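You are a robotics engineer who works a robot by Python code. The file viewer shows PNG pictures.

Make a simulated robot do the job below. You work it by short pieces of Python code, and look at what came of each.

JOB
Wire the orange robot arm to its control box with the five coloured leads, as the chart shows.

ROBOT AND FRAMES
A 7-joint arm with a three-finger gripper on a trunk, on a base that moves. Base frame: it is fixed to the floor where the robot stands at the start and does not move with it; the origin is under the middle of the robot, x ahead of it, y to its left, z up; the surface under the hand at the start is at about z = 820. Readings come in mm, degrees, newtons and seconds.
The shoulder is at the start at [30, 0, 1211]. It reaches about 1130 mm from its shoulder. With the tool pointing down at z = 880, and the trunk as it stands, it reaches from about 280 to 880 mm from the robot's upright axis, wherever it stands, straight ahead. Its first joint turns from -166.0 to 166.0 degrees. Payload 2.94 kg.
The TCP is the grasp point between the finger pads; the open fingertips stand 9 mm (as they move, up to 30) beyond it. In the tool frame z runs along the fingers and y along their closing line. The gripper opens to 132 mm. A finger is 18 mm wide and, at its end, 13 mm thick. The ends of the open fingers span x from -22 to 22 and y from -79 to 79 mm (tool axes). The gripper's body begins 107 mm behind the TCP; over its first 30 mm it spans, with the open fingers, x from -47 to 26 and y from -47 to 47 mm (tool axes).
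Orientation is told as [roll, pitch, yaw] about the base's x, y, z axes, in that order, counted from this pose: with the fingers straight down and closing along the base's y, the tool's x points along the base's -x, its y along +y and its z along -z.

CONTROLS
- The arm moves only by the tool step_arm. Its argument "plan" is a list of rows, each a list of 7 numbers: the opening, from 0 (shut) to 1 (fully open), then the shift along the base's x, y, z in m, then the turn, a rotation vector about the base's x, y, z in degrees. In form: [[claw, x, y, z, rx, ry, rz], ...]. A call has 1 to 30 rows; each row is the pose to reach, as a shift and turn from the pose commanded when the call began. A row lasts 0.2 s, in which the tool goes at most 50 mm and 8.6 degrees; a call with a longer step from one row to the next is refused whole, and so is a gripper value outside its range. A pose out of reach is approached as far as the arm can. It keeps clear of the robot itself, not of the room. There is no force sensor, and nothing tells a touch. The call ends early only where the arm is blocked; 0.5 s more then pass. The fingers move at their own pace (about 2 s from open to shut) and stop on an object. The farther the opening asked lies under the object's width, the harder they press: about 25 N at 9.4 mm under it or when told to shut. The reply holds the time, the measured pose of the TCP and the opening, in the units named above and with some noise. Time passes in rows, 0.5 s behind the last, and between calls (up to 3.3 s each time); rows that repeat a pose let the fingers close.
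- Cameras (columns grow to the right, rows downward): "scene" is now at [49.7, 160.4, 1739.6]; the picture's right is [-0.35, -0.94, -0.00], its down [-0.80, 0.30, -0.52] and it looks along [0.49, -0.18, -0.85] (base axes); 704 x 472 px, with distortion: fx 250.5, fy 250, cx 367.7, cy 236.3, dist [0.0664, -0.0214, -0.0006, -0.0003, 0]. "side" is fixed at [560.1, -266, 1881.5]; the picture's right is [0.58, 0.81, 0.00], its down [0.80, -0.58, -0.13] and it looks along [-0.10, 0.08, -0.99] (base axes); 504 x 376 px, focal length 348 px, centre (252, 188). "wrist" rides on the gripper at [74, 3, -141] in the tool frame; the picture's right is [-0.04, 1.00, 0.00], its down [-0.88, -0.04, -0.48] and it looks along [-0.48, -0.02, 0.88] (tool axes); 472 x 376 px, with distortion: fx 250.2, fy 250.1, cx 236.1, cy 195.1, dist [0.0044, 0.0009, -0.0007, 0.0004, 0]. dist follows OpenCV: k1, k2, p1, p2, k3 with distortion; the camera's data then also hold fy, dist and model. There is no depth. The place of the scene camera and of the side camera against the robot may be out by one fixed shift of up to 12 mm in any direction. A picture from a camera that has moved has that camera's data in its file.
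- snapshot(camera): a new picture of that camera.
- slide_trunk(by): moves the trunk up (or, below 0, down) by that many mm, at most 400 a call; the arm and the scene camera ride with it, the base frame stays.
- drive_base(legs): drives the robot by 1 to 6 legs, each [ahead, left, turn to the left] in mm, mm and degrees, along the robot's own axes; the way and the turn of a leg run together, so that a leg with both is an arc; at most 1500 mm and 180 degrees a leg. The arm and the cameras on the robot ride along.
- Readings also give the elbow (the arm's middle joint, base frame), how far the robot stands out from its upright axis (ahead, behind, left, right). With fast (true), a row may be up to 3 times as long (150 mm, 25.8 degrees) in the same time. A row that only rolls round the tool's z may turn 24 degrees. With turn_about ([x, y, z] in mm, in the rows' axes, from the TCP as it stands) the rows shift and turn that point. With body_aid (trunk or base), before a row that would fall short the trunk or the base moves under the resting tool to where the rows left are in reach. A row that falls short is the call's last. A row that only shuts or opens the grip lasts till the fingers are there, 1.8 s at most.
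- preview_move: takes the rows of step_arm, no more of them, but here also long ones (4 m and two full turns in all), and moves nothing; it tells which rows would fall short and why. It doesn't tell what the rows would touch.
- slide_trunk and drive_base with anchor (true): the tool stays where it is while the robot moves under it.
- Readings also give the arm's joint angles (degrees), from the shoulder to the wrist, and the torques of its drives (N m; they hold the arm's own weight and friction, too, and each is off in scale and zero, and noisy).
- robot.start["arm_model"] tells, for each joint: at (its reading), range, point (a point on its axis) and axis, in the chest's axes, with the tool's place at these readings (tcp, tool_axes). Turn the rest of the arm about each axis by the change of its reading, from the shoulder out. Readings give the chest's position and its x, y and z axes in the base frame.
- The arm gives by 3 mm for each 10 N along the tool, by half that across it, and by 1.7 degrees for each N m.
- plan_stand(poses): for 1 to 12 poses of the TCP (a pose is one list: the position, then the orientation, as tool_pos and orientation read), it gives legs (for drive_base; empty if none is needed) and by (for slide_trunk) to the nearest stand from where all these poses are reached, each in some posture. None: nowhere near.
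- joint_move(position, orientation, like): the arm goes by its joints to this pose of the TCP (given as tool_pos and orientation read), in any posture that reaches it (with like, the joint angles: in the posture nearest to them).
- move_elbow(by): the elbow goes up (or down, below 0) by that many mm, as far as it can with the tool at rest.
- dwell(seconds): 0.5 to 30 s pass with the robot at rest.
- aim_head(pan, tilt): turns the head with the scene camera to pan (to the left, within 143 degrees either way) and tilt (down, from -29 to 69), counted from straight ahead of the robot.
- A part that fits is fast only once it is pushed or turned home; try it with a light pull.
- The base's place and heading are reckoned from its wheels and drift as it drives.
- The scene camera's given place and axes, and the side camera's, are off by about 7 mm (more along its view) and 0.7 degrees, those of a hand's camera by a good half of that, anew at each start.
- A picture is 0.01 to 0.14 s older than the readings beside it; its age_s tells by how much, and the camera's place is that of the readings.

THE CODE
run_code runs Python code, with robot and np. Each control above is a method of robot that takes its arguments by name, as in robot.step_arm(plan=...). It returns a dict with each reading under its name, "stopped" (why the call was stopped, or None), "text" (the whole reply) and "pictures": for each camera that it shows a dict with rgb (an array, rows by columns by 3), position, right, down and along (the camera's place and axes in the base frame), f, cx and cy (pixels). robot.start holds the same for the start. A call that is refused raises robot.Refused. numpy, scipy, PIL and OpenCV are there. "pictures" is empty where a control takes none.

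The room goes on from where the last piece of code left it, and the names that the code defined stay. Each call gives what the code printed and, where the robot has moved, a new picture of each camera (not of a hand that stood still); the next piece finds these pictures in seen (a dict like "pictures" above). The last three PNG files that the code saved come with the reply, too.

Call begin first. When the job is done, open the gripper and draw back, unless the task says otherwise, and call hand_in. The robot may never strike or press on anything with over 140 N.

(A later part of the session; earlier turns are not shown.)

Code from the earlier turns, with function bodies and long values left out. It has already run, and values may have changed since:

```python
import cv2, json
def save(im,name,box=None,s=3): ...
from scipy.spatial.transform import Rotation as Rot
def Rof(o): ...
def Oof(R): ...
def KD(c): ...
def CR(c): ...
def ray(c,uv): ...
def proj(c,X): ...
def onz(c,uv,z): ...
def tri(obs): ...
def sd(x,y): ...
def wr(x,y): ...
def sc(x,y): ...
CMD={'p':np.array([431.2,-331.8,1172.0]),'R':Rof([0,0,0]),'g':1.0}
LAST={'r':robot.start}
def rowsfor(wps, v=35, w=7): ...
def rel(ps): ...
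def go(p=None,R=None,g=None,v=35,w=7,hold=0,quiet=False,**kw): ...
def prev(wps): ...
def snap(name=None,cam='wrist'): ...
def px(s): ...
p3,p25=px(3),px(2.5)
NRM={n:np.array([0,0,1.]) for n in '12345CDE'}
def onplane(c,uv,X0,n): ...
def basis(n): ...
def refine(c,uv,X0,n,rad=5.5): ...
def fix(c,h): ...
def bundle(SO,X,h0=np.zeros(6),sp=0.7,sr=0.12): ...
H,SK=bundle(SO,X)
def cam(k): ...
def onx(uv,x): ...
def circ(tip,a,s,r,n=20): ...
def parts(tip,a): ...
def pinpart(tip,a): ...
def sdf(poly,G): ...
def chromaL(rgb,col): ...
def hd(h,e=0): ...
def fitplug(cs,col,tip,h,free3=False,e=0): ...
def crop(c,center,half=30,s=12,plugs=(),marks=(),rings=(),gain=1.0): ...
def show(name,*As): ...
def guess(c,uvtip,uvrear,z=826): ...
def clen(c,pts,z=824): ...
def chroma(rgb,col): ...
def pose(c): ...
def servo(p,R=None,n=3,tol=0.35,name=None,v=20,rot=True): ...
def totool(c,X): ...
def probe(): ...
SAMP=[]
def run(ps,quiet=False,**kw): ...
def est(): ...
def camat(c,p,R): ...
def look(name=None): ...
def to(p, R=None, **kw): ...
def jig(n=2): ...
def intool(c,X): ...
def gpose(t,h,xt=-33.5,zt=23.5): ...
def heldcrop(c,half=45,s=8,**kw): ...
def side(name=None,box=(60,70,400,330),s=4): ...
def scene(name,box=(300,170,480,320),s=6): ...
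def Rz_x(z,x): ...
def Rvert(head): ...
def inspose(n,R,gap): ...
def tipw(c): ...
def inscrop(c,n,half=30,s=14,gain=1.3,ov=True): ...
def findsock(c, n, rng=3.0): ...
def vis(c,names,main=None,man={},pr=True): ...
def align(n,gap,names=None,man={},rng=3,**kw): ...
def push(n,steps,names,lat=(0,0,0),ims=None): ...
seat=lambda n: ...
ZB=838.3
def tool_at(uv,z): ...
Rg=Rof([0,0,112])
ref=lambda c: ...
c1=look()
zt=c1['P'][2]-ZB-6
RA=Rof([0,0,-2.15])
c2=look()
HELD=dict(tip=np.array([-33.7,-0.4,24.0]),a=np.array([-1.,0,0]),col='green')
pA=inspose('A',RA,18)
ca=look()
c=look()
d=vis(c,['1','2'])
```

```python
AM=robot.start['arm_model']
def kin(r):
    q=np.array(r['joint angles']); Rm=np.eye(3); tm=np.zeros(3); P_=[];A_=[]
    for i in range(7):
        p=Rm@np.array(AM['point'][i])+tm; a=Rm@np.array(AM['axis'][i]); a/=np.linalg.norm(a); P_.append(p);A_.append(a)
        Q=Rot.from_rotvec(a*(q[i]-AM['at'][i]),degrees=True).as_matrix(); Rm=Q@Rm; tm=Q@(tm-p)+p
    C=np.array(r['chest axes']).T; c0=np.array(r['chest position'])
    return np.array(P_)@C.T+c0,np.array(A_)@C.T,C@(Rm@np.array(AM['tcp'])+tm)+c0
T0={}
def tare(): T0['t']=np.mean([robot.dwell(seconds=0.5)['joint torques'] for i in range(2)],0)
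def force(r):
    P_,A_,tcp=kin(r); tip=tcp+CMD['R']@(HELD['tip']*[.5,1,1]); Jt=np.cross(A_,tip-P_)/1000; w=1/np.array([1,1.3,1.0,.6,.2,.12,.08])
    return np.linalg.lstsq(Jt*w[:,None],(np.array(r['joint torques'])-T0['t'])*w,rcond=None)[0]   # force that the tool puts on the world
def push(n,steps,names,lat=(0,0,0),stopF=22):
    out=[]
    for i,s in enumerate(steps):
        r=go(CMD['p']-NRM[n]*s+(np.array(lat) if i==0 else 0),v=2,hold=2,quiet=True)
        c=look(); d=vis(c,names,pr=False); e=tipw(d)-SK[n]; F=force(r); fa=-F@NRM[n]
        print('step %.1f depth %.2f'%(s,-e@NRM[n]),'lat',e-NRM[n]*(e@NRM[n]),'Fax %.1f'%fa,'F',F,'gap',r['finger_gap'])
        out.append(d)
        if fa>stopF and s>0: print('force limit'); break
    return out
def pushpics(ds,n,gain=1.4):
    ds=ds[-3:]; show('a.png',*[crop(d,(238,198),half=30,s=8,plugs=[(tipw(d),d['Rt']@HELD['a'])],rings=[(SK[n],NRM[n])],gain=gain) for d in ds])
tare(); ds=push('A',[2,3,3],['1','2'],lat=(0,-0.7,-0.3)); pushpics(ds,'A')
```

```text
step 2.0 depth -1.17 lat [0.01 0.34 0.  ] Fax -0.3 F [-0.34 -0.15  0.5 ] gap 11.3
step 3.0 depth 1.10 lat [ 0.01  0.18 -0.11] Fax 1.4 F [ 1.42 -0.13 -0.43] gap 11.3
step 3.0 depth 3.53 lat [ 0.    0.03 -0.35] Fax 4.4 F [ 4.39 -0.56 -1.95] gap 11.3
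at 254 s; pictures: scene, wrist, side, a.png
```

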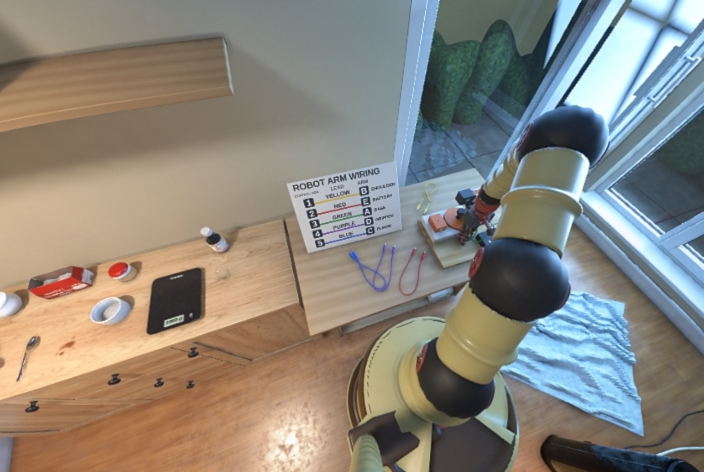

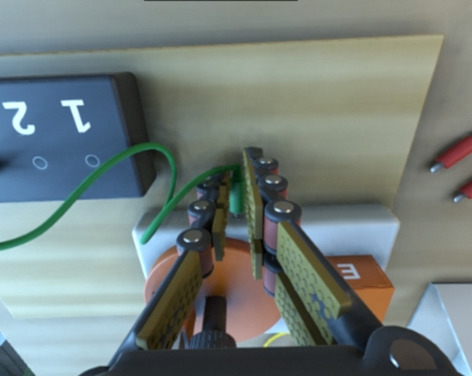

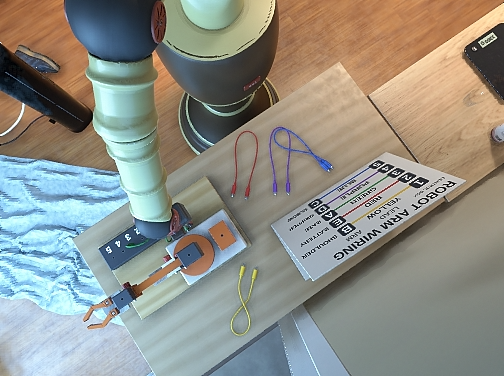

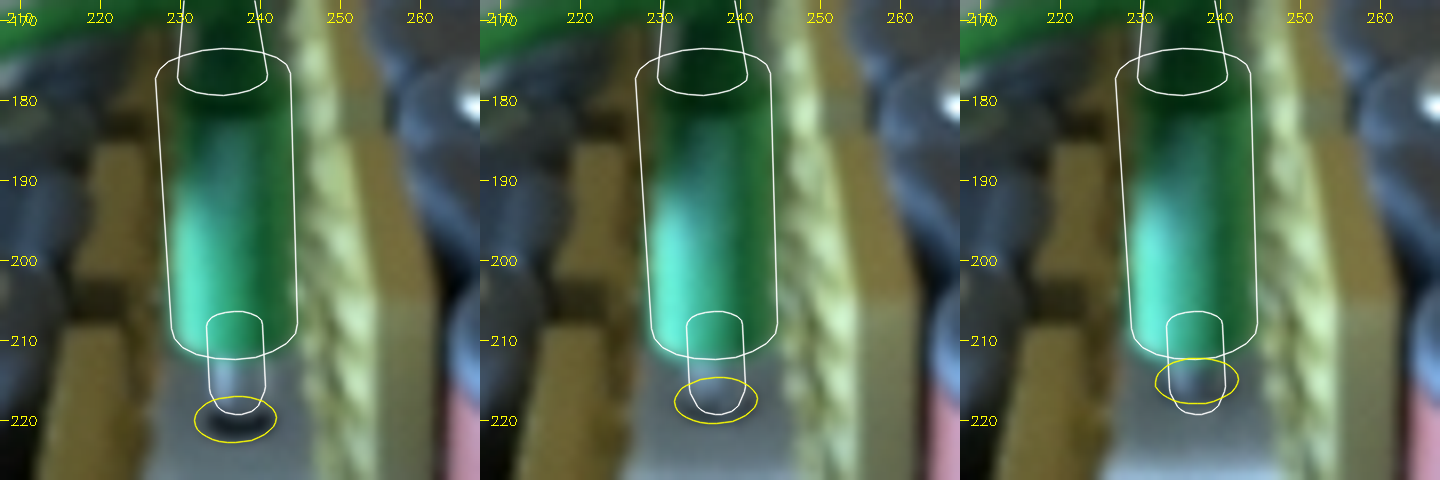

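```python
ds=push('A',[3,2.5,2,1.5,1.5],['1','2'],lat=(0,0,0.3),stopF=16); pushpics(ds,'A')
```

```text
step 3.0 depth 5.01 lat [ 0.    0.   -0.75] Fax 7.6 F [ 7.66  1.26 -1.1 ] gap 11.3
step 2.5 depth 6.94 lat [ 0.02  0.49 -1.41] Fax 10.9 F [11.02  2.21 -0.35] gap 11.3
step 2.0 depth 9.31 lat [ 0.02  0.66 -1.37] Fax 13.9 F [13.98  3.05  0.43] gap 11.3
step 1.5 depth 8.78 lat [ 0.02  0.52 -1.82] Fax 11.0 F [11.15  2.67  1.53] gap 11.3
step 1.5 depth 9.59 lat [ 0.02  0.46 -1.85] Fax 12.8 F [12.89  2.97  0.2 ] gap 11.3
at 258 s; pictures: scene, wrist, side, a.png
```

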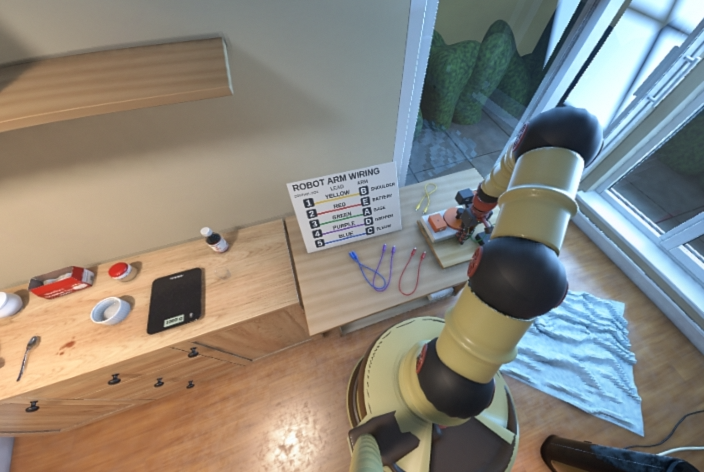

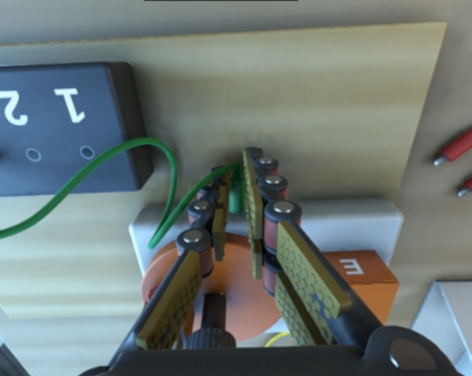

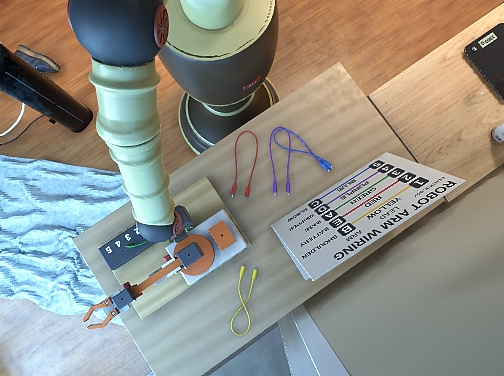

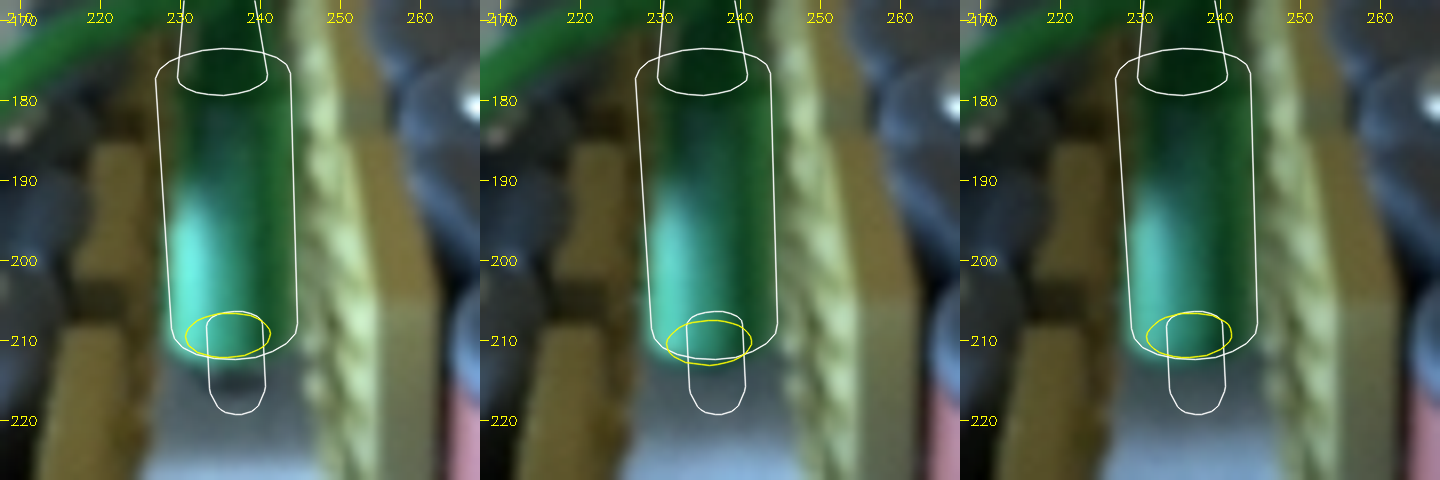

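```python
def shift(a,b,box):
    x0,y0,x1,y1=box; A=a['rgb'].mean(2).astype(np.float32)[y0:y1,x0:x1]; B=b['rgb'].mean(2).astype(np.float32)
    m=12; B=B[max(0,y0-m):y1+m,max(0,x0-m):x1+m]; s=cv2.matchTemplate(B,A,cv2.TM_CCOEFF_NORMED); j,i=np.unravel_index(s.argmax(),s.shape)
    W=np.array([[1,0,i],[0,1,j]],np.float32)
    try: _,W=cv2.findTransformECC(A,B,W,cv2.MOTION_TRANSLATION,(3,50,1e-4),None,1)
    except Exception as ex: pass
    return np.array([W[0,2]+max(0,x0-m)-x0,W[1,2]+max(0,y0-m)-y0])
d0=ds[-1]; ds2=push('A',[1.5,1.5,1.5],['2'],lat=(0,-0.3,0.3),stopF=19)
for d in ds+ds2: print(shift(d0,d,(335,250,370,282)))
pushpics(ds2,'A')
```

```text
step 1.5 depth 11.01 lat [ 0.01  0.34 -1.72] Fax 17.1 F [17.19  2.65 -1.71] gap 11.3
!!! STOP/short time_s: 259.6
tool_pos: [435.3, -415.0, 876.0]
orientation: [0.2, 1.1, -2.1]
finger_gap: 11.3
joint angles: [45.3, 32.8, 30.3, 87.0, -1.1, 30.8, -42.2]
joint torques: [-9.79, -36.58, -29.12, -15.94, 2.28, -3.35, -0.23]
elbow: [269.3, -241.7, 1485.1]
joints allow a turn about the tool's z of: [210.0, -130.0]
trunk travel left (down, up): [-296.0, 244.0]
robot x, y, heading: [-0.1, -1.2, 0.0]
stands out: [506.0, 270.0, 270.0, 482.0]
chest position: [1.3, -2.3, 1229.3]
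chest axes: [[1.0, -0.0001, -0.001], [0.0001, 1.0, 0.0027], [0.001, -0.0027, 1.0]]
head pan, tilt: [-20.3, 58.3]
Traceback (most recent call last):
  File "code50", line 18, in push
    r=go(CMD['p']-NRM[n]*s+(np.array(lat) if i==0 else 0),v=2,hold=2,quiet=True)
  File "code3", line 32, in go
    return run(ps,quiet,**kw)
  File "code17", line 5, in run
    r=_run(ps,quiet,**kw); MV['n']+=1
  File "code3", line 26, in run
    raise RuntimeError('stopped')
RuntimeError: stopped
at 260 s; pictures: scene, wrist, side
```

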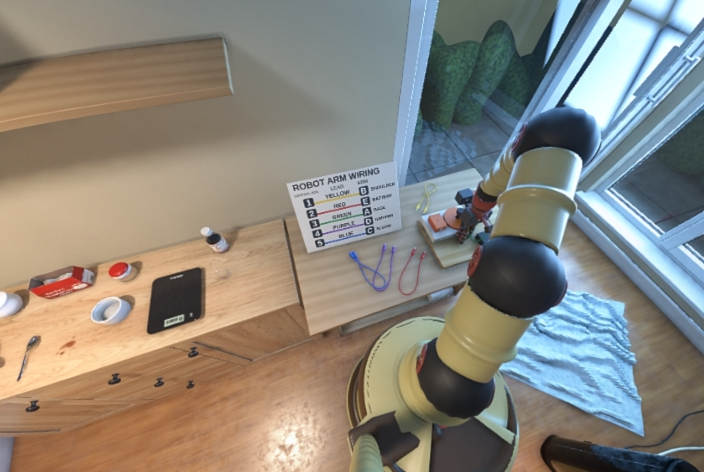

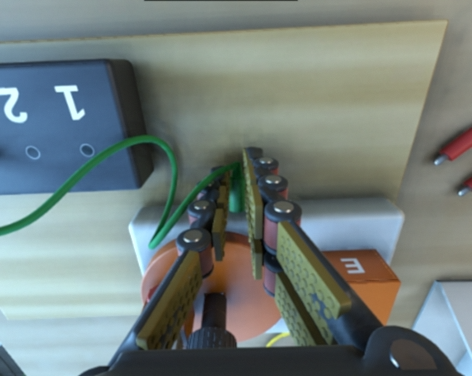

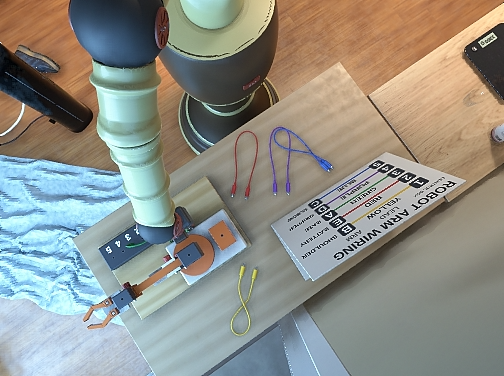

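```python
def _run(ps,quiet=False,**kw):
    r=None
    for i in range(0,len(ps),30):
        ch=ps[i:i+30]
        r=robot.step_arm(plan=rel(ch),**kw); LAST['r']=r
        CMD['p'],CMD['R'],CMD['g']=ch[-1][0].copy(),ch[-1][1].copy(),ch[-1][2]
        ep=np.array(r['tool_pos'])-CMD['p']; er=Rot.from_matrix(Rof(r['orientation'])@CMD['R'].T).as_rotvec(degrees=True)
        if r['stopped'] or np.linalg.norm(ep)>12:
            print('!!! STOP/short',r['text']); raise RuntimeError('stopped')
    if not quiet: print('t',r['time_s'],'pos',r['tool_pos'],'gap',r['finger_gap'],'err',ep,er,'J',r['joint angles'])
    return r
print(force(LAST['r'])); dm=look()
ds2=push('A',[-5,-2,-1.2,-1],['2'])
for d in ds+[dm]+ds2: print(shift(d0,d,(335,250,370,282)),d['P'])
pushpics([dm]+ds2[-2:],'A')
```

```text
[19.11  1.74 -1.33]
step -5.0 depth 10.03 lat [ 0.03  0.76 -1.56] Fax 8.5 F [8.54 1.62 2.62] gap 11.3
step -2.0 depth 7.51 lat [ 0.04  0.99 -2.32] Fax 2.6 F [ 2.62 -0.37  2.16] gap 11.3
step -1.2 depth 6.88 lat [ 0.    0.02 -1.7 ] Fax 0.6 F [ 0.54 -0.99  4.58] gap 11.3
step -1.0 depth 6.68 lat [-0.01 -0.26 -1.44] Fax -2.0 F [-2.08 -1.81  5.06] gap 11.3
[-1.93  3.85] [ 428.84 -415.14  878.02]
[-1.02  3.81] [ 430.83 -414.71  877.42]
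[-0.56  3.66] [ 433.25 -414.65  877.53]
[-0.13  0.98] [ 432.74 -414.71  877.11]
[0. 0.] [ 433.58 -414.78  877.12]
[ 1.05 -0.97] [ 437.75 -415.06  877.64]
[ 0.7  -0.98] [ 434.06 -414.62  877.46]
[ 0.35 -0.82] [ 431.53 -414.28  876.68]
[-0.06 -1.41] [ 430.85 -415.22  877.27]
[-0.21 -1.58] [ 430.62 -415.51  877.5 ]
at 263 s; pictures: scene, wrist, side, a.png
```

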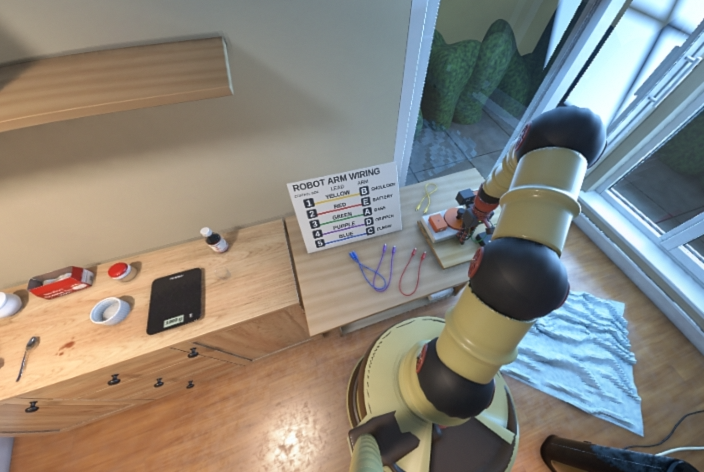

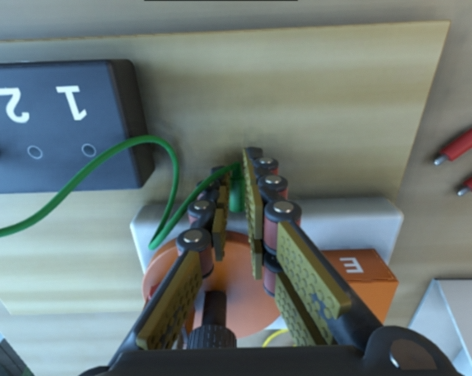

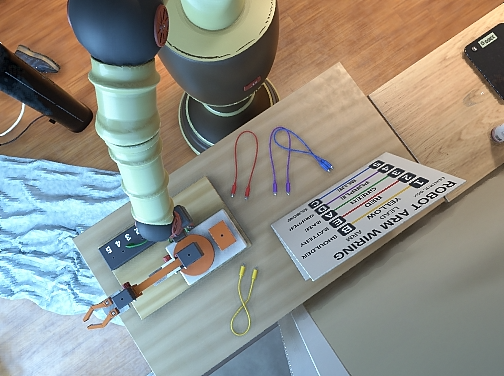

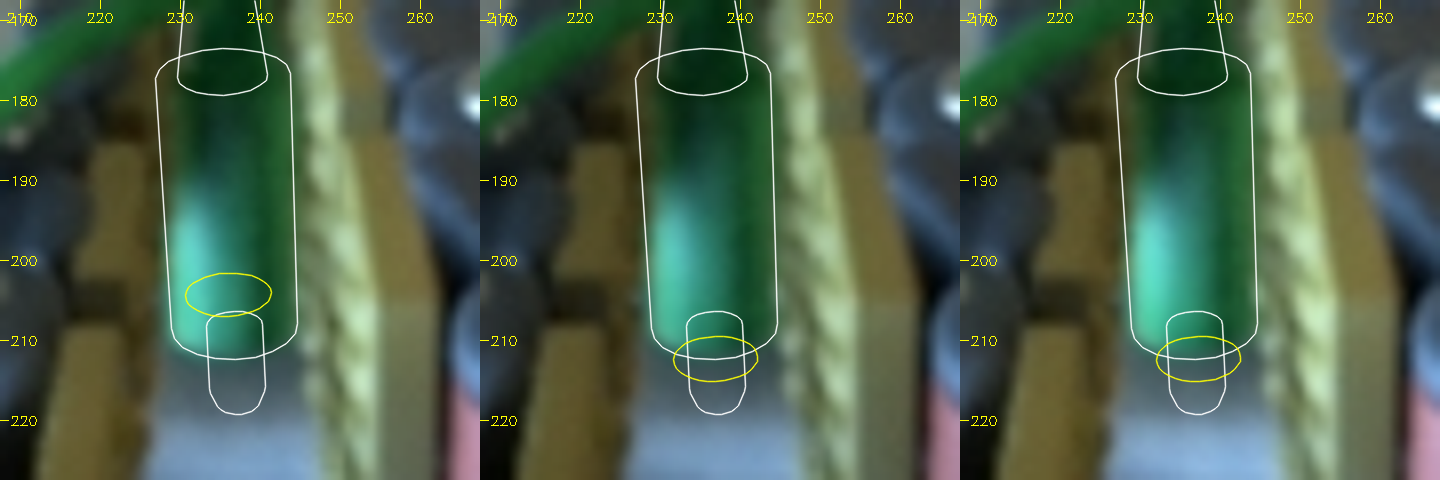

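```python
go(CMD['p']+[1.0,0,-0.6],hold=1,quiet=True); go(g=0.17,hold=2,quiet=True); SAMP.clear()
go(CMD['p']+[-1,0,0],quiet=True); go(CMD['p']+[-3,0,25],v=6,quiet=True); go([420,-415,960],v=12,g=0.4,hold=3); look(); c=look()
d=vis(c,['1','2','E','B'])
go([470,-330,1000],Rof([0,0,-60]),v=15,g=0.8,hold=3); c2=look(); d2=vis(c2,['1','2','E','4'])
show('a.png',*[crop(k,proj(k,SK['A']+NRM['A']*12),half=30,s=12,plugs=[seat('A')],gain=1.2) for k in (d,d2)])
```

```text
t 268.1 pos [419.0, -413.3, 962.5] gap 53.1 err [-1.   1.7  2.5] [0.41 0.19 0.25] J [47.1, 23.1, 28.5, 92.6, 0.2, 35.8, -45.4]
  sock 1 [140.24 137.62] pred [139.83 137.65] q 0.94
  sock 2 [105.39 138.87] pred [105.02 139.  ] q 0.96
  sock E [315.22 250.08] pred [314.   254.37] q 0.38
  sock B [175.77 288.02] pred [175.   287.64] q 0.98
  corr [ 0.01 -0.47 -0.21  0.01 -0.01 -0.02]
t 270.6 pos [470.1, -329.5, 1004.5] gap 105.6 err [0.1 0.5 4.5] [-0.05  0.09  0.  ] J [36.9, 17.5, 28.0, 96.2, -0.1, 38.2, 23.2]
  sock 1 [128.06 228.14] pred [128.4  227.03] q 0.62
  sock 2 [119.58 244.72] pred [120.97 243.6 ] q 0.86
  sock E [278.61 179.04] pred [278.17 179.44] q 0.99
  sock 4 [104.78 273.2 ] pred [107.78 273.2 ] q 0.19
  corr [ 0.07 -0.29 -0.78  0.17 -0.09 -0.04]
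at 271 s; pictures: scene, wrist, side, a.png
```

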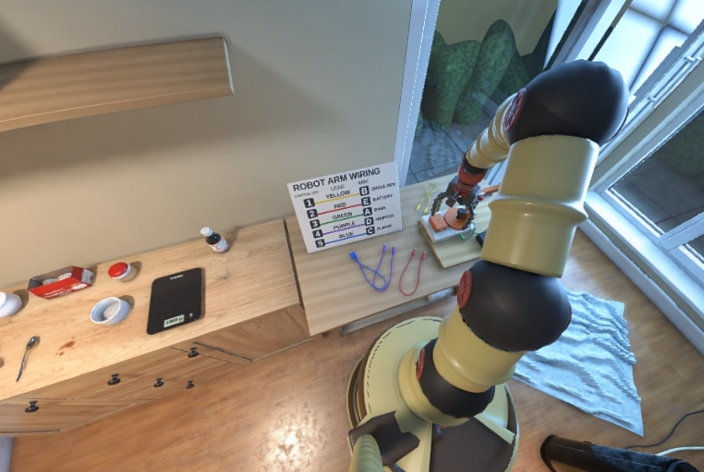

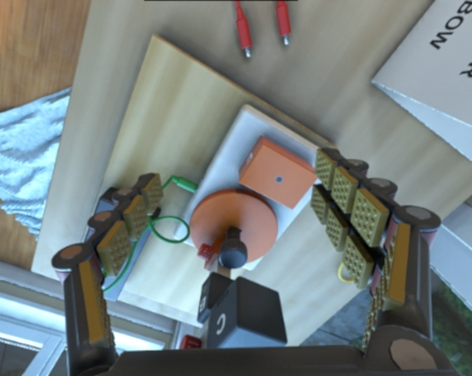

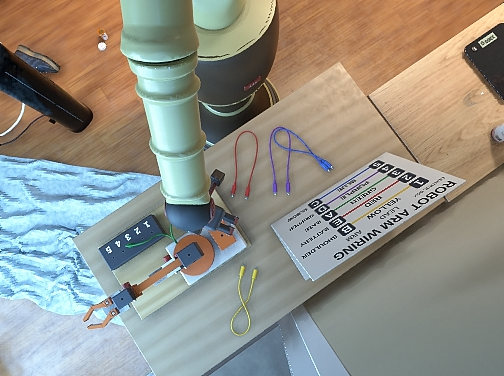

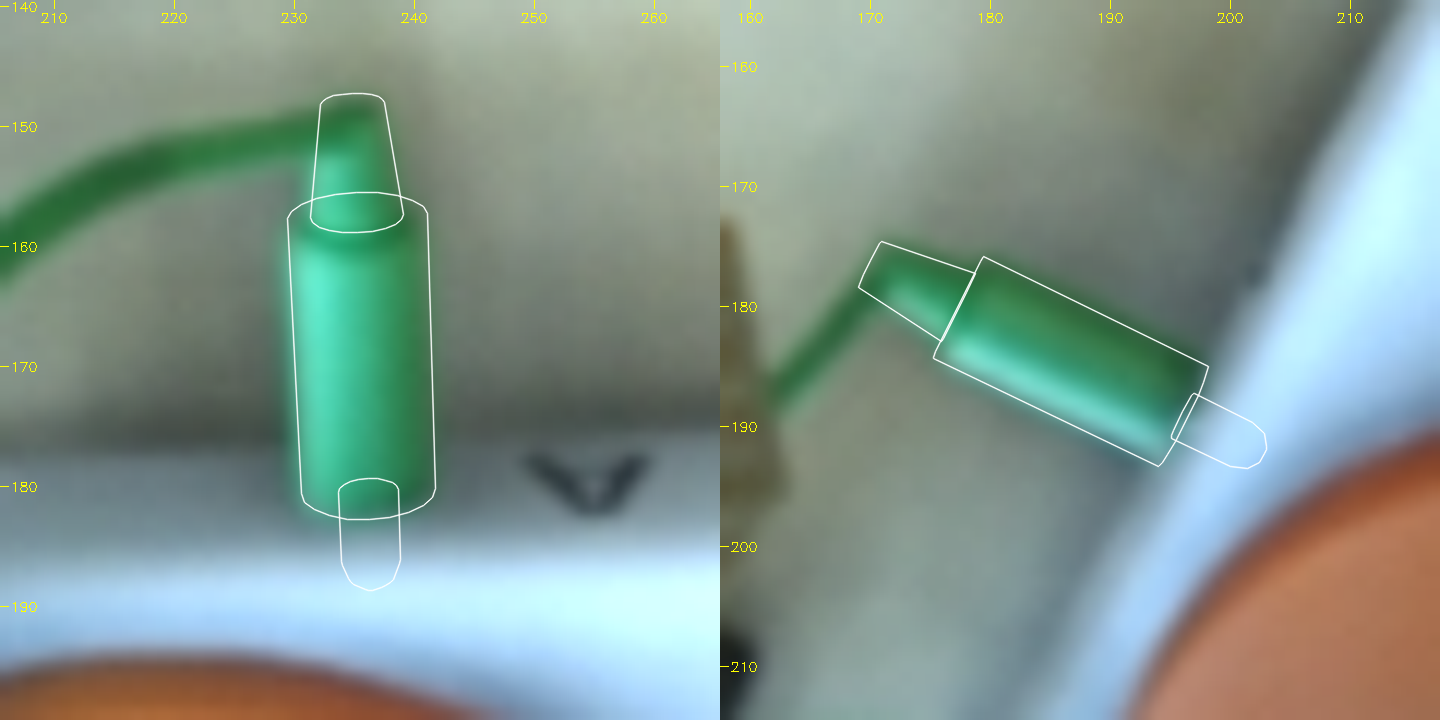

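```python
go([500,-300,1130],v=25,quiet=True); 
prev([([660,-350,1130],[0,0,-130]),([660,-350,1130],[0,0,-195]),([660,-350,960],[0,0,-195])])
go([660,-345,1130],[0,0,-130],v=25,quiet=True); go([660,-345,1130],[0,0,-190],hold=1,quiet=True); go([665,-350,940],v=25,hold=2); c=look('y1'); save(c,'a.png',None,3); print(LAST['r']['text'])
```

```text
every row is in reach
t 280.0 pos [660.9, -348.2, 943.2] gap 105.6 err [-4.1  1.8  3.2] [0.21 0.06 0.2 ] J [29.0, 43.7, 20.6, 66.2, 0.3, 49.3, 160.7]
time_s: 280.0
tool_pos: [660.9, -348.2, 943.2]
orientation: [-0.2, -0.1, 170.2]
finger_gap: 105.6
joint angles: [29.0, 43.7, 20.6, 66.2, 0.3, 49.3, 160.7]
joint torques: [-0.59, -39.31, -26.29, -11.92, 0.04, 0.29, -0.15]
elbow: [358.5, -179.8, 1453.6]
joints allow a turn about the tool's z of: [10.0, -330.0]
trunk travel left (down, up): [-296.0, 244.0]
robot x, y, heading: [-0.1, -1.2, 0.0]
stands out: [757.0, 270.0, 271.0, 425.0]
chest position: [7.6, -1.8, 1230.3]
chest axes: [[1.0, 0.0, -0.0055], [0.0, 1.0, 0.0019], [0.0055, -0.0019, 1.0]]
head pan, tilt: [-20.3, 58.3]
at 280 s; pictures: scene, wrist, side, a.png
```

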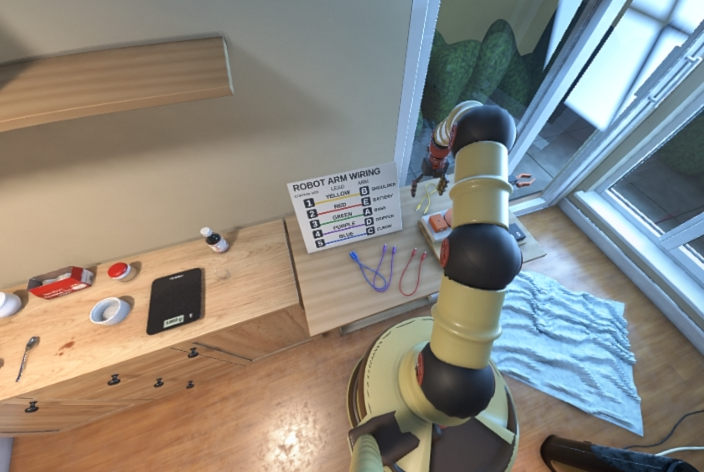

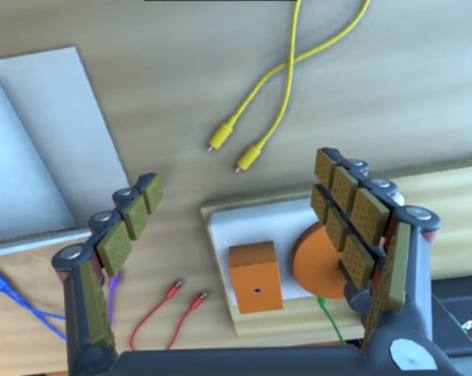

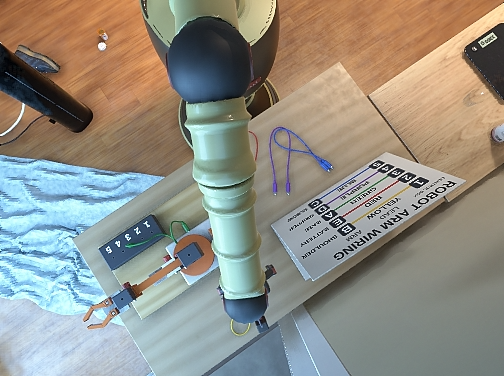

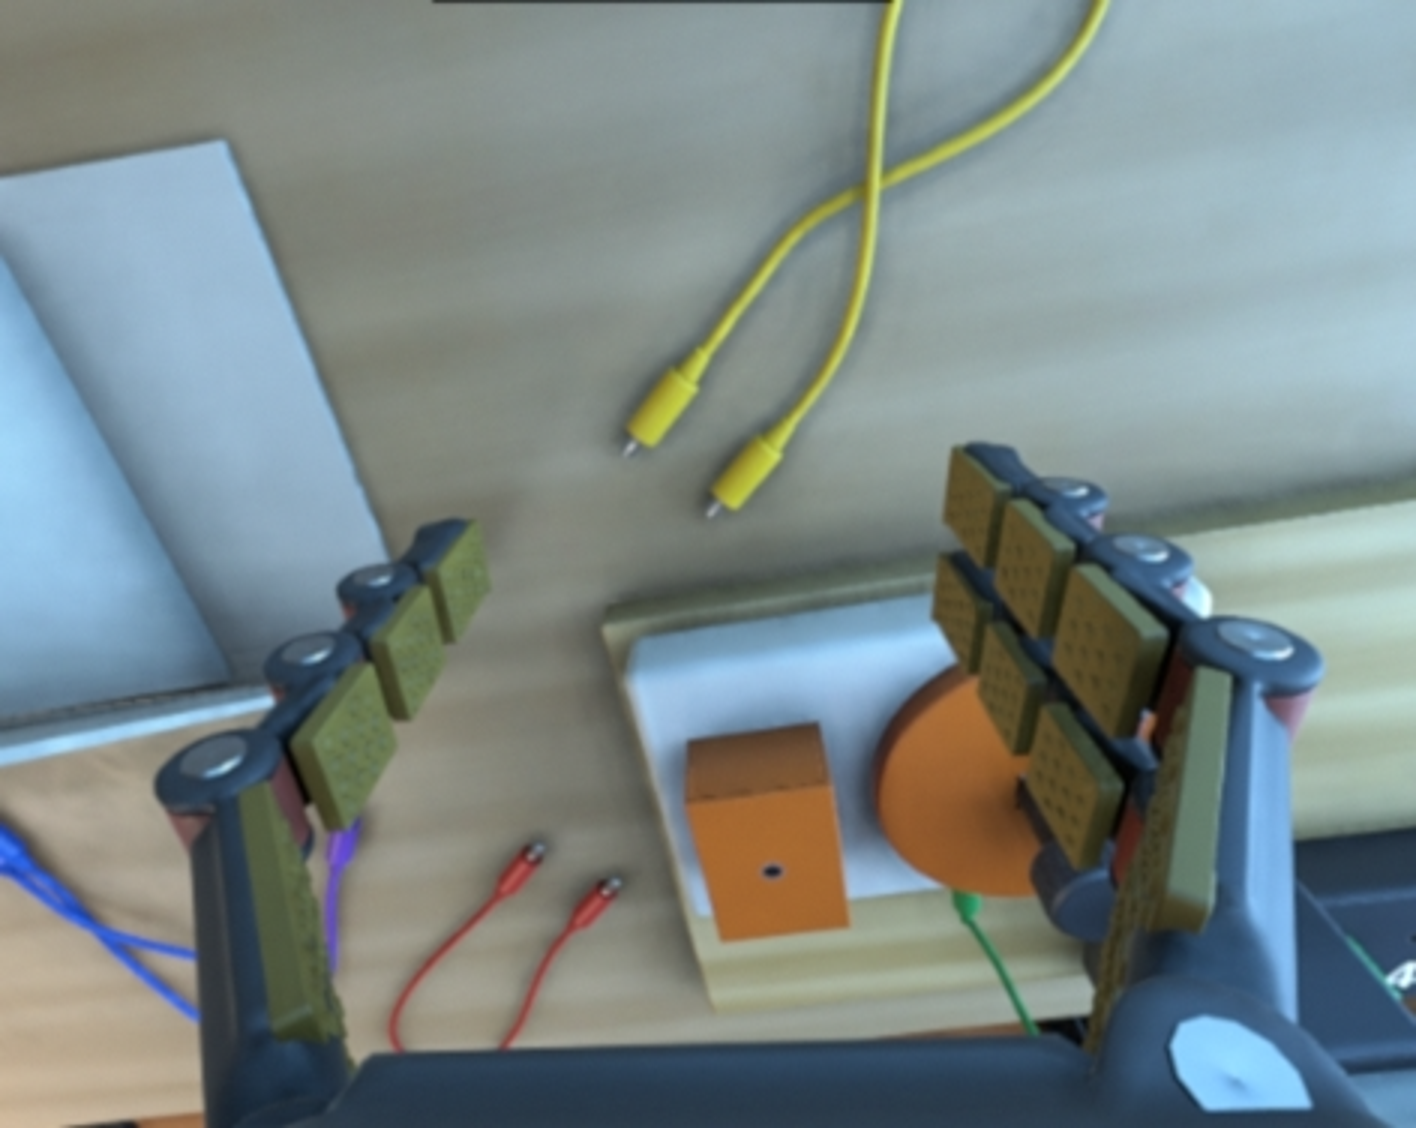

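```python
tA,hA=guess(c,p3(706,519),p3(772,447)); tA,hA,_=fitplug([c],'yellow',tA,hA)
tB,hB=guess(c,p3(623,458),p3(686,378)); tB,hB,_=fitplug([c],'yellow',tB,hB)
for t_,h_ in((tA,hA),(tB,hB)):
    pg,Rg=gpose(t_,h_); print(pg,'J7~',np.degrees(np.arctan2(pg[1],pg[0]-28))-h_)
```

```text
fit yellow [ 627.51 -340.66  826.  ] head 129.7  rms 0.17
fit yellow [ 656.7  -316.97  826.  ] head 129.7  rms 0.15
[ 649.38 -366.04  849.5 ] J7~ -160.24040253961314
[ 678.55 -342.37  849.5 ] J7~ -157.4288891421662
at 280 s; pictures: none, as the robot has not moved
```

```python
def turn_yaw(y0,y1,p=None):
    n=int(np.ceil(abs(y1-y0)/8)); p=CMD['p'] if p is None else np.array(p,float); p0=CMD['p'].copy()
    return run([(p0+(p-p0)*i/n,Rof([0,0,y0+(y1-y0)*i/n]),CMD['g']) for i in range(1,n+1)],quiet=True)
def approach(col,t,h,g=0.22,xt=-33.5):
    pg,Rg=gpose(t,h,xt); go(g=g,quiet=True); look(); to(pg+[0,0,22],Rg,v=15); c=look(); t,h,_=fitplug([c],col,t,h)
    pg,Rg=gpose(t,h,xt); to(pg+[0,0,5],Rg,v=6); c=look(); t,h,_=fitplug([c],col,t,h)
    pg,Rg=gpose(t,h,xt); pg=pg-Rg@np.array([0,-.6,0]); to(pg,Rg,v=3); look(); jig(1); c=look(); t,h,_=fitplug([c],col,t,h); print('in tool',intool(c,t))
    show('a.png',crop(c,(236,190),half=45,s=9,plugs=[(t,hd(h))])); return t,h,c
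turn_yaw(-190,129.7,[650,-366,950])
t,h,c=approach('yellow',tA,hA)
```

```text
fit yellow [ 627.03 -339.85  826.  ] head 129.5  rms 0.16
fit yellow [ 628.28 -340.98  826.  ] head 129.0  rms 0.21
fit yellow [ 627.84 -341.12  826.  ] head 128.9  rms 0.20
in tool [-33.96  -0.15  24.6 ]
at 294 s; pictures: scene, wrist, side, a.png
```

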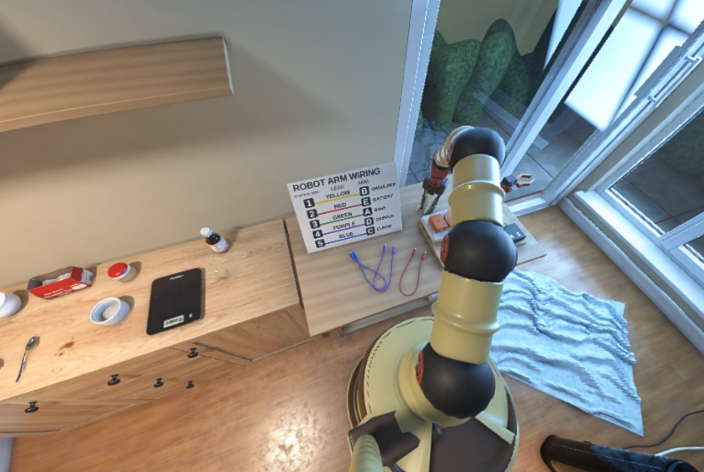

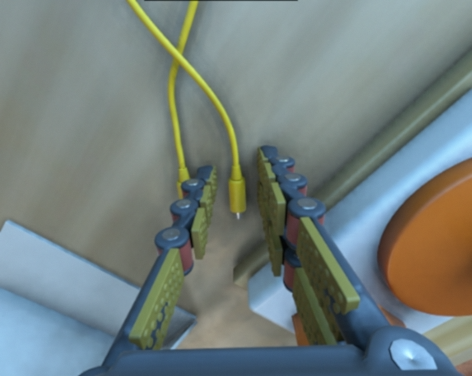

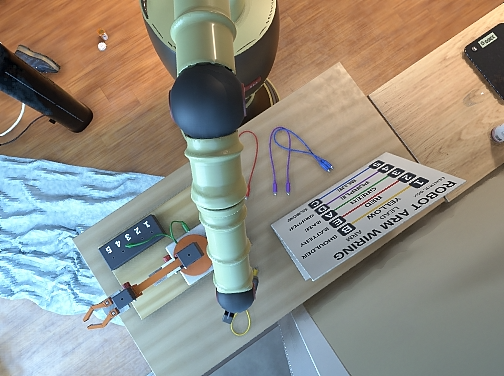

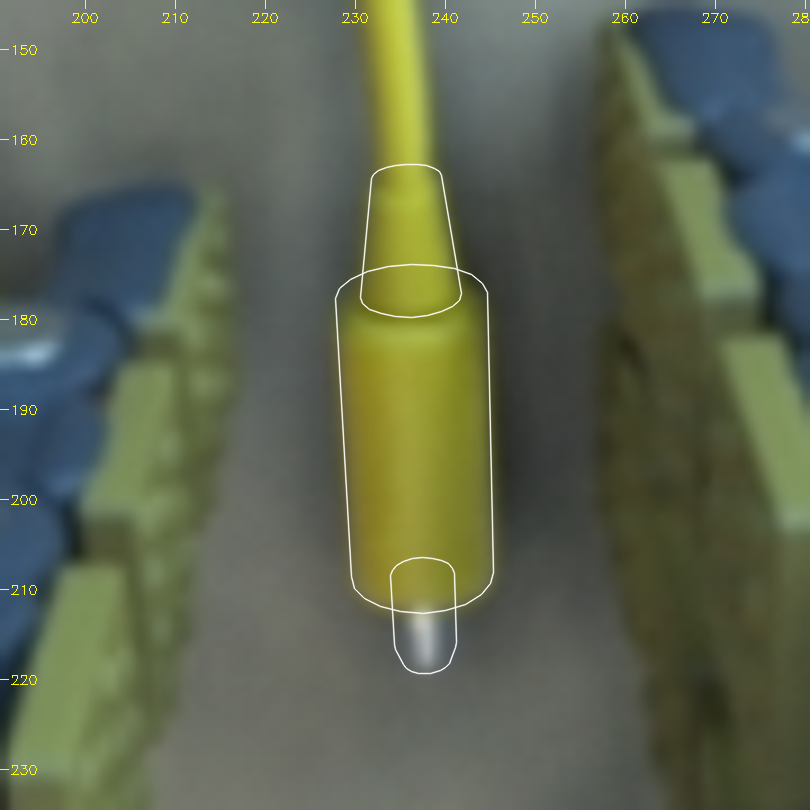

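```python
def grab(col,t,h,dz=0):
    if dz: go(CMD['p']+[0,0,dz],hold=1,quiet=True)
    c=look(); go(g=0.12,quiet=True); go(g=0,hold=2); c=look(); ti=intool(c,t); ti[1]=-0.2
    HELD.update(tip=ti,a=np.array([-1.,0,0]),col=col); print('held',ti); return c
c0=grab('yellow',t,h,-0.7)
go(CMD['p']+[0,0,50],Rof([0,0,100]),v=10,hold=2); c1=look()
show('a.png',heldcrop(c0,half=60,s=6),heldcrop(c1,half=60,s=6))
```

```text
t 296.9 pos [650.0, -368.0, 850.8] gap 12.1 err [-1.72  1.5   2.41] [-0.3  -0.11  0.21] J [30.7, 50.5, 23.8, 62.3, -0.1, 42.9, -159.8]
held [-34.49  -0.2   24.35]
t 298.5 pos [649.5, -369.0, 901.4] gap 12.1 err [-2.22  0.5   3.01] [ 0.03  0.41 -0.1 ] J [30.8, 46.5, 22.7, 63.9, -0.1, 46.8, -130.7]
at 298 s; pictures: scene, wrist, side, a.png
```

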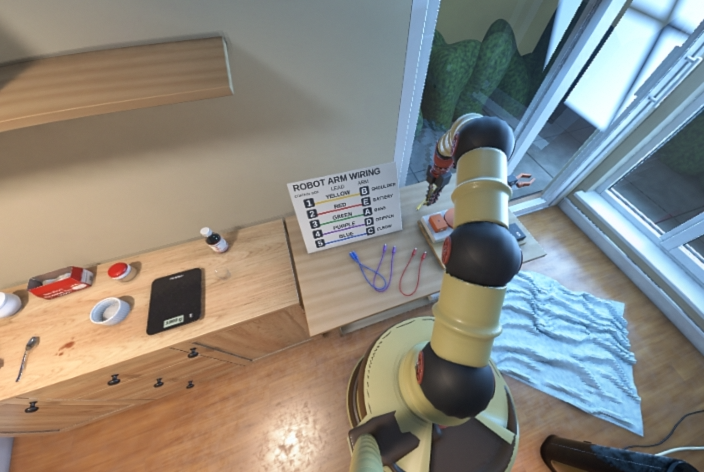

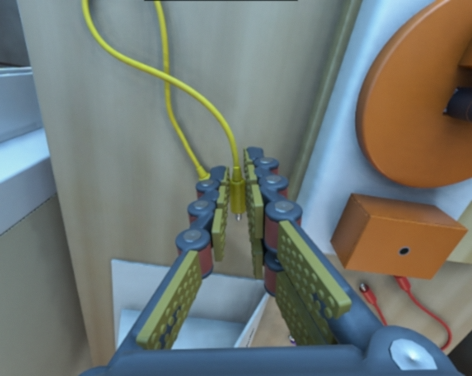

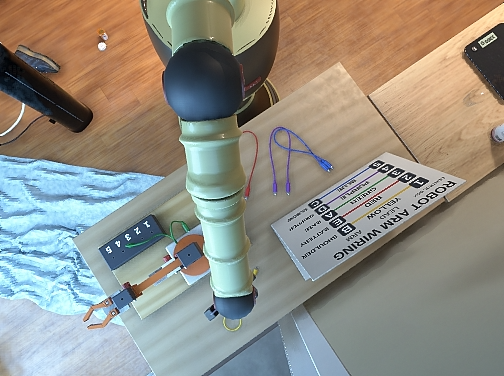

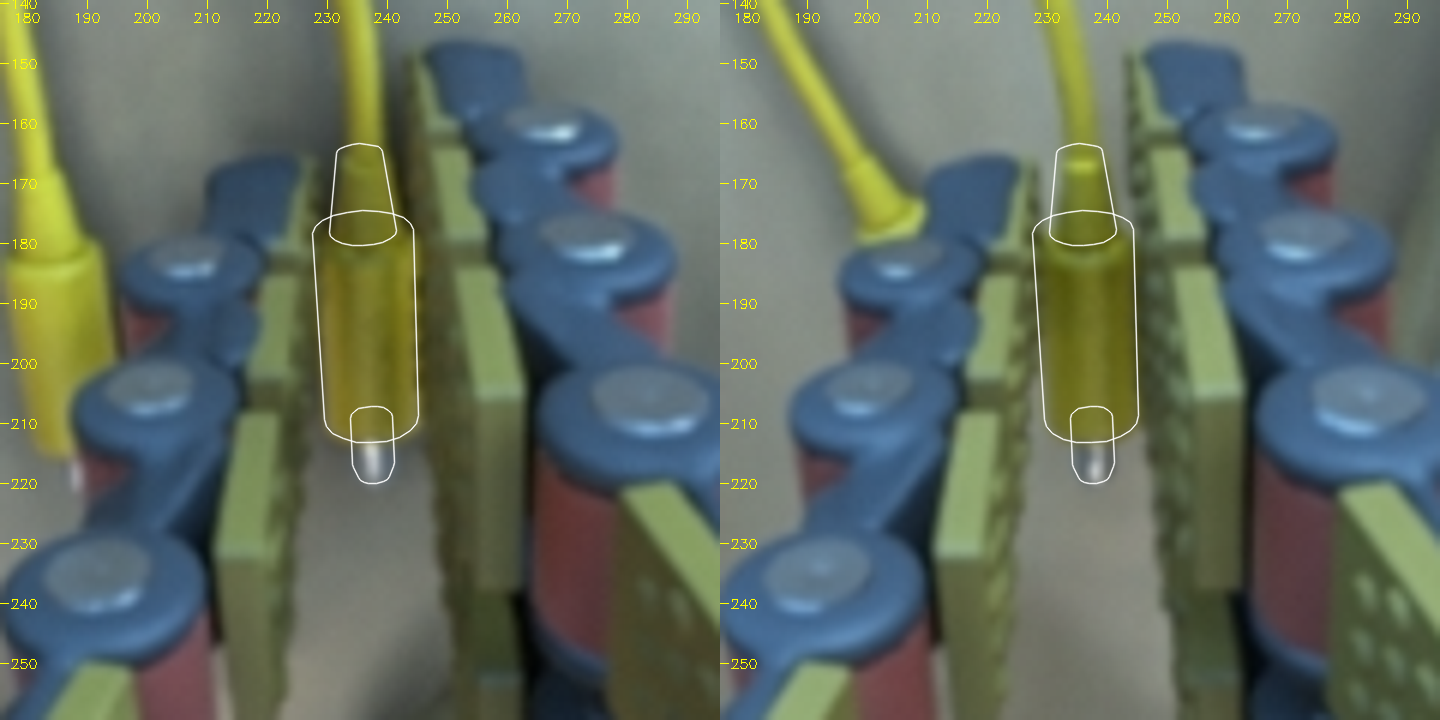

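```python
Rg=Rof([0,0,125]); tip=np.array([698,-288,826.3])
to(tip-Rg@HELD['tip']+[0,0,45],Rg,v=10); look(); to(tip-Rg@HELD['tip'],Rg,v=8); go(g=0.22,hold=2,quiet=True); go(CMD['p']+[0,0,40],v=10,quiet=True)
pg,Rg=gpose(tB,hB); to(pg+[0,0,60],Rg,v=15); c=look(); save(c,'a.png',None,3)
```

```text
at 306 s; pictures: scene, wrist, side, a.png
```

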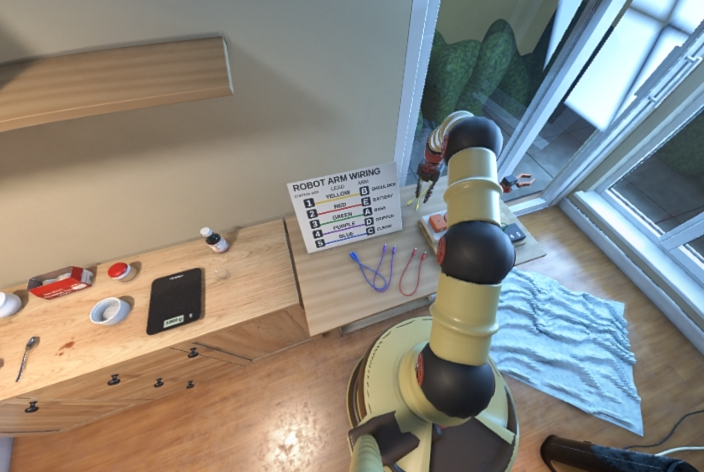

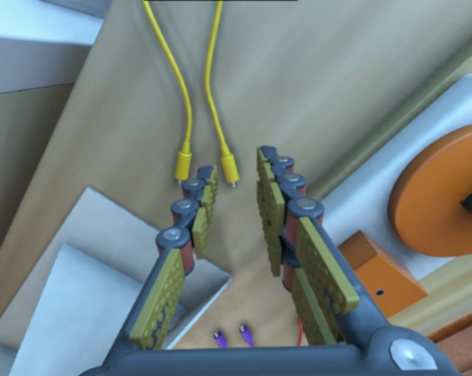

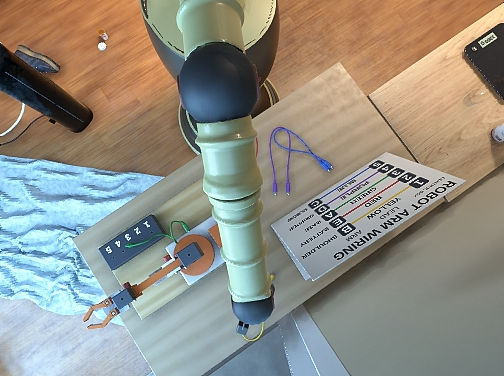

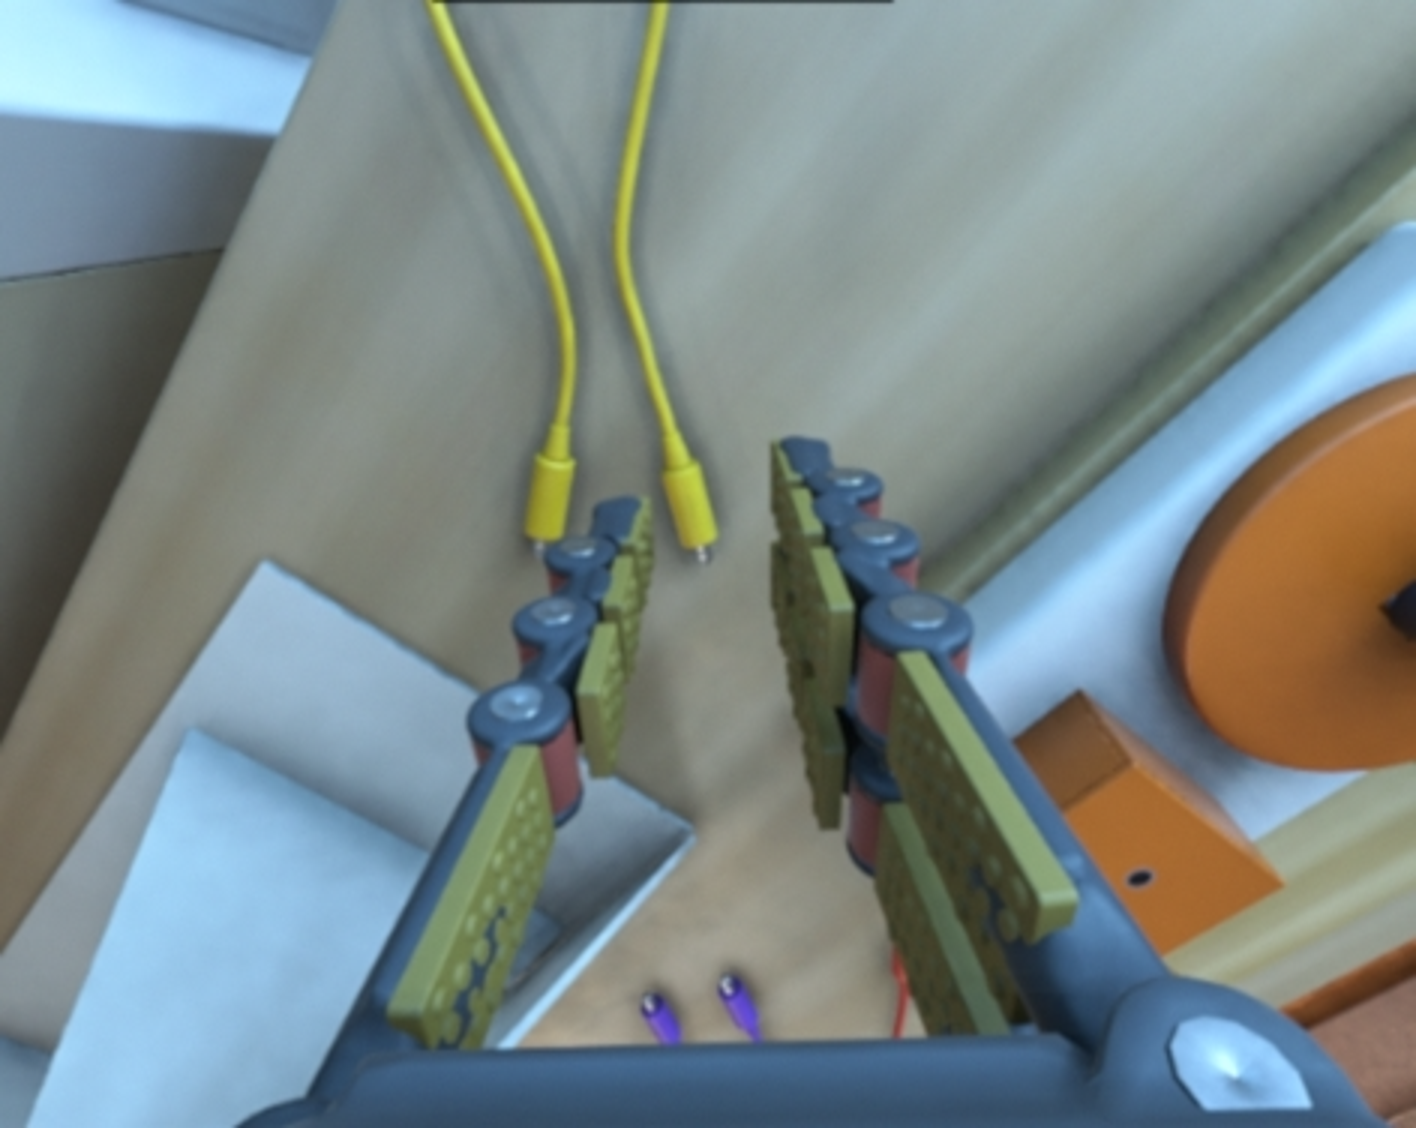

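```python
t,h=guess(c,p3(705,563),p3(683,467)); t,h,_=fitplug([c],'yellow',t,h)
hh=137.0; Rg=Rof([0,0,hh])
def pgm(t,h,Rg,xt=-33.5): return (t-25*hd(h))-Rg@np.array([xt+25,0,23.5])
to(pgm(t,h,Rg)+[0,0,20],Rg,v=12); c=look(); t,h,_=fitplug([c],'yellow',t,h)
to(pgm(t,h,Rg)+[0,0,4],Rg,v=6); c=look(); t,h,_=fitplug([c],'yellow',t,h)
to(pgm(t,h,Rg),Rg,v=3); look(); jig(1); c=look(); t,h,_=fitplug([c],'yellow',t,h); print(intool(c,t),LAST['r']['joint angles'])
show('a.png',crop(c,(236,190),half=45,s=9,plugs=[(t,hd(h))]))
```

```text
fit yellow [ 657.95 -315.6   826.  ] head 141.3  rms 0.14
fit yellow [ 657.39 -315.62  826.  ] head 141.2  rms 0.15
fit yellow [ 657.92 -315.44  826.  ] head 140.8  rms 0.19
fit yellow [ 657.99 -316.15  826.  ] head 140.9  rms 0.20
[-32.73   2.58  23.59] [27.3, 52.9, 22.5, 59.1, 0.3, 45.4, -164.4]
at 310 s; pictures: scene, wrist, side, a.png
```

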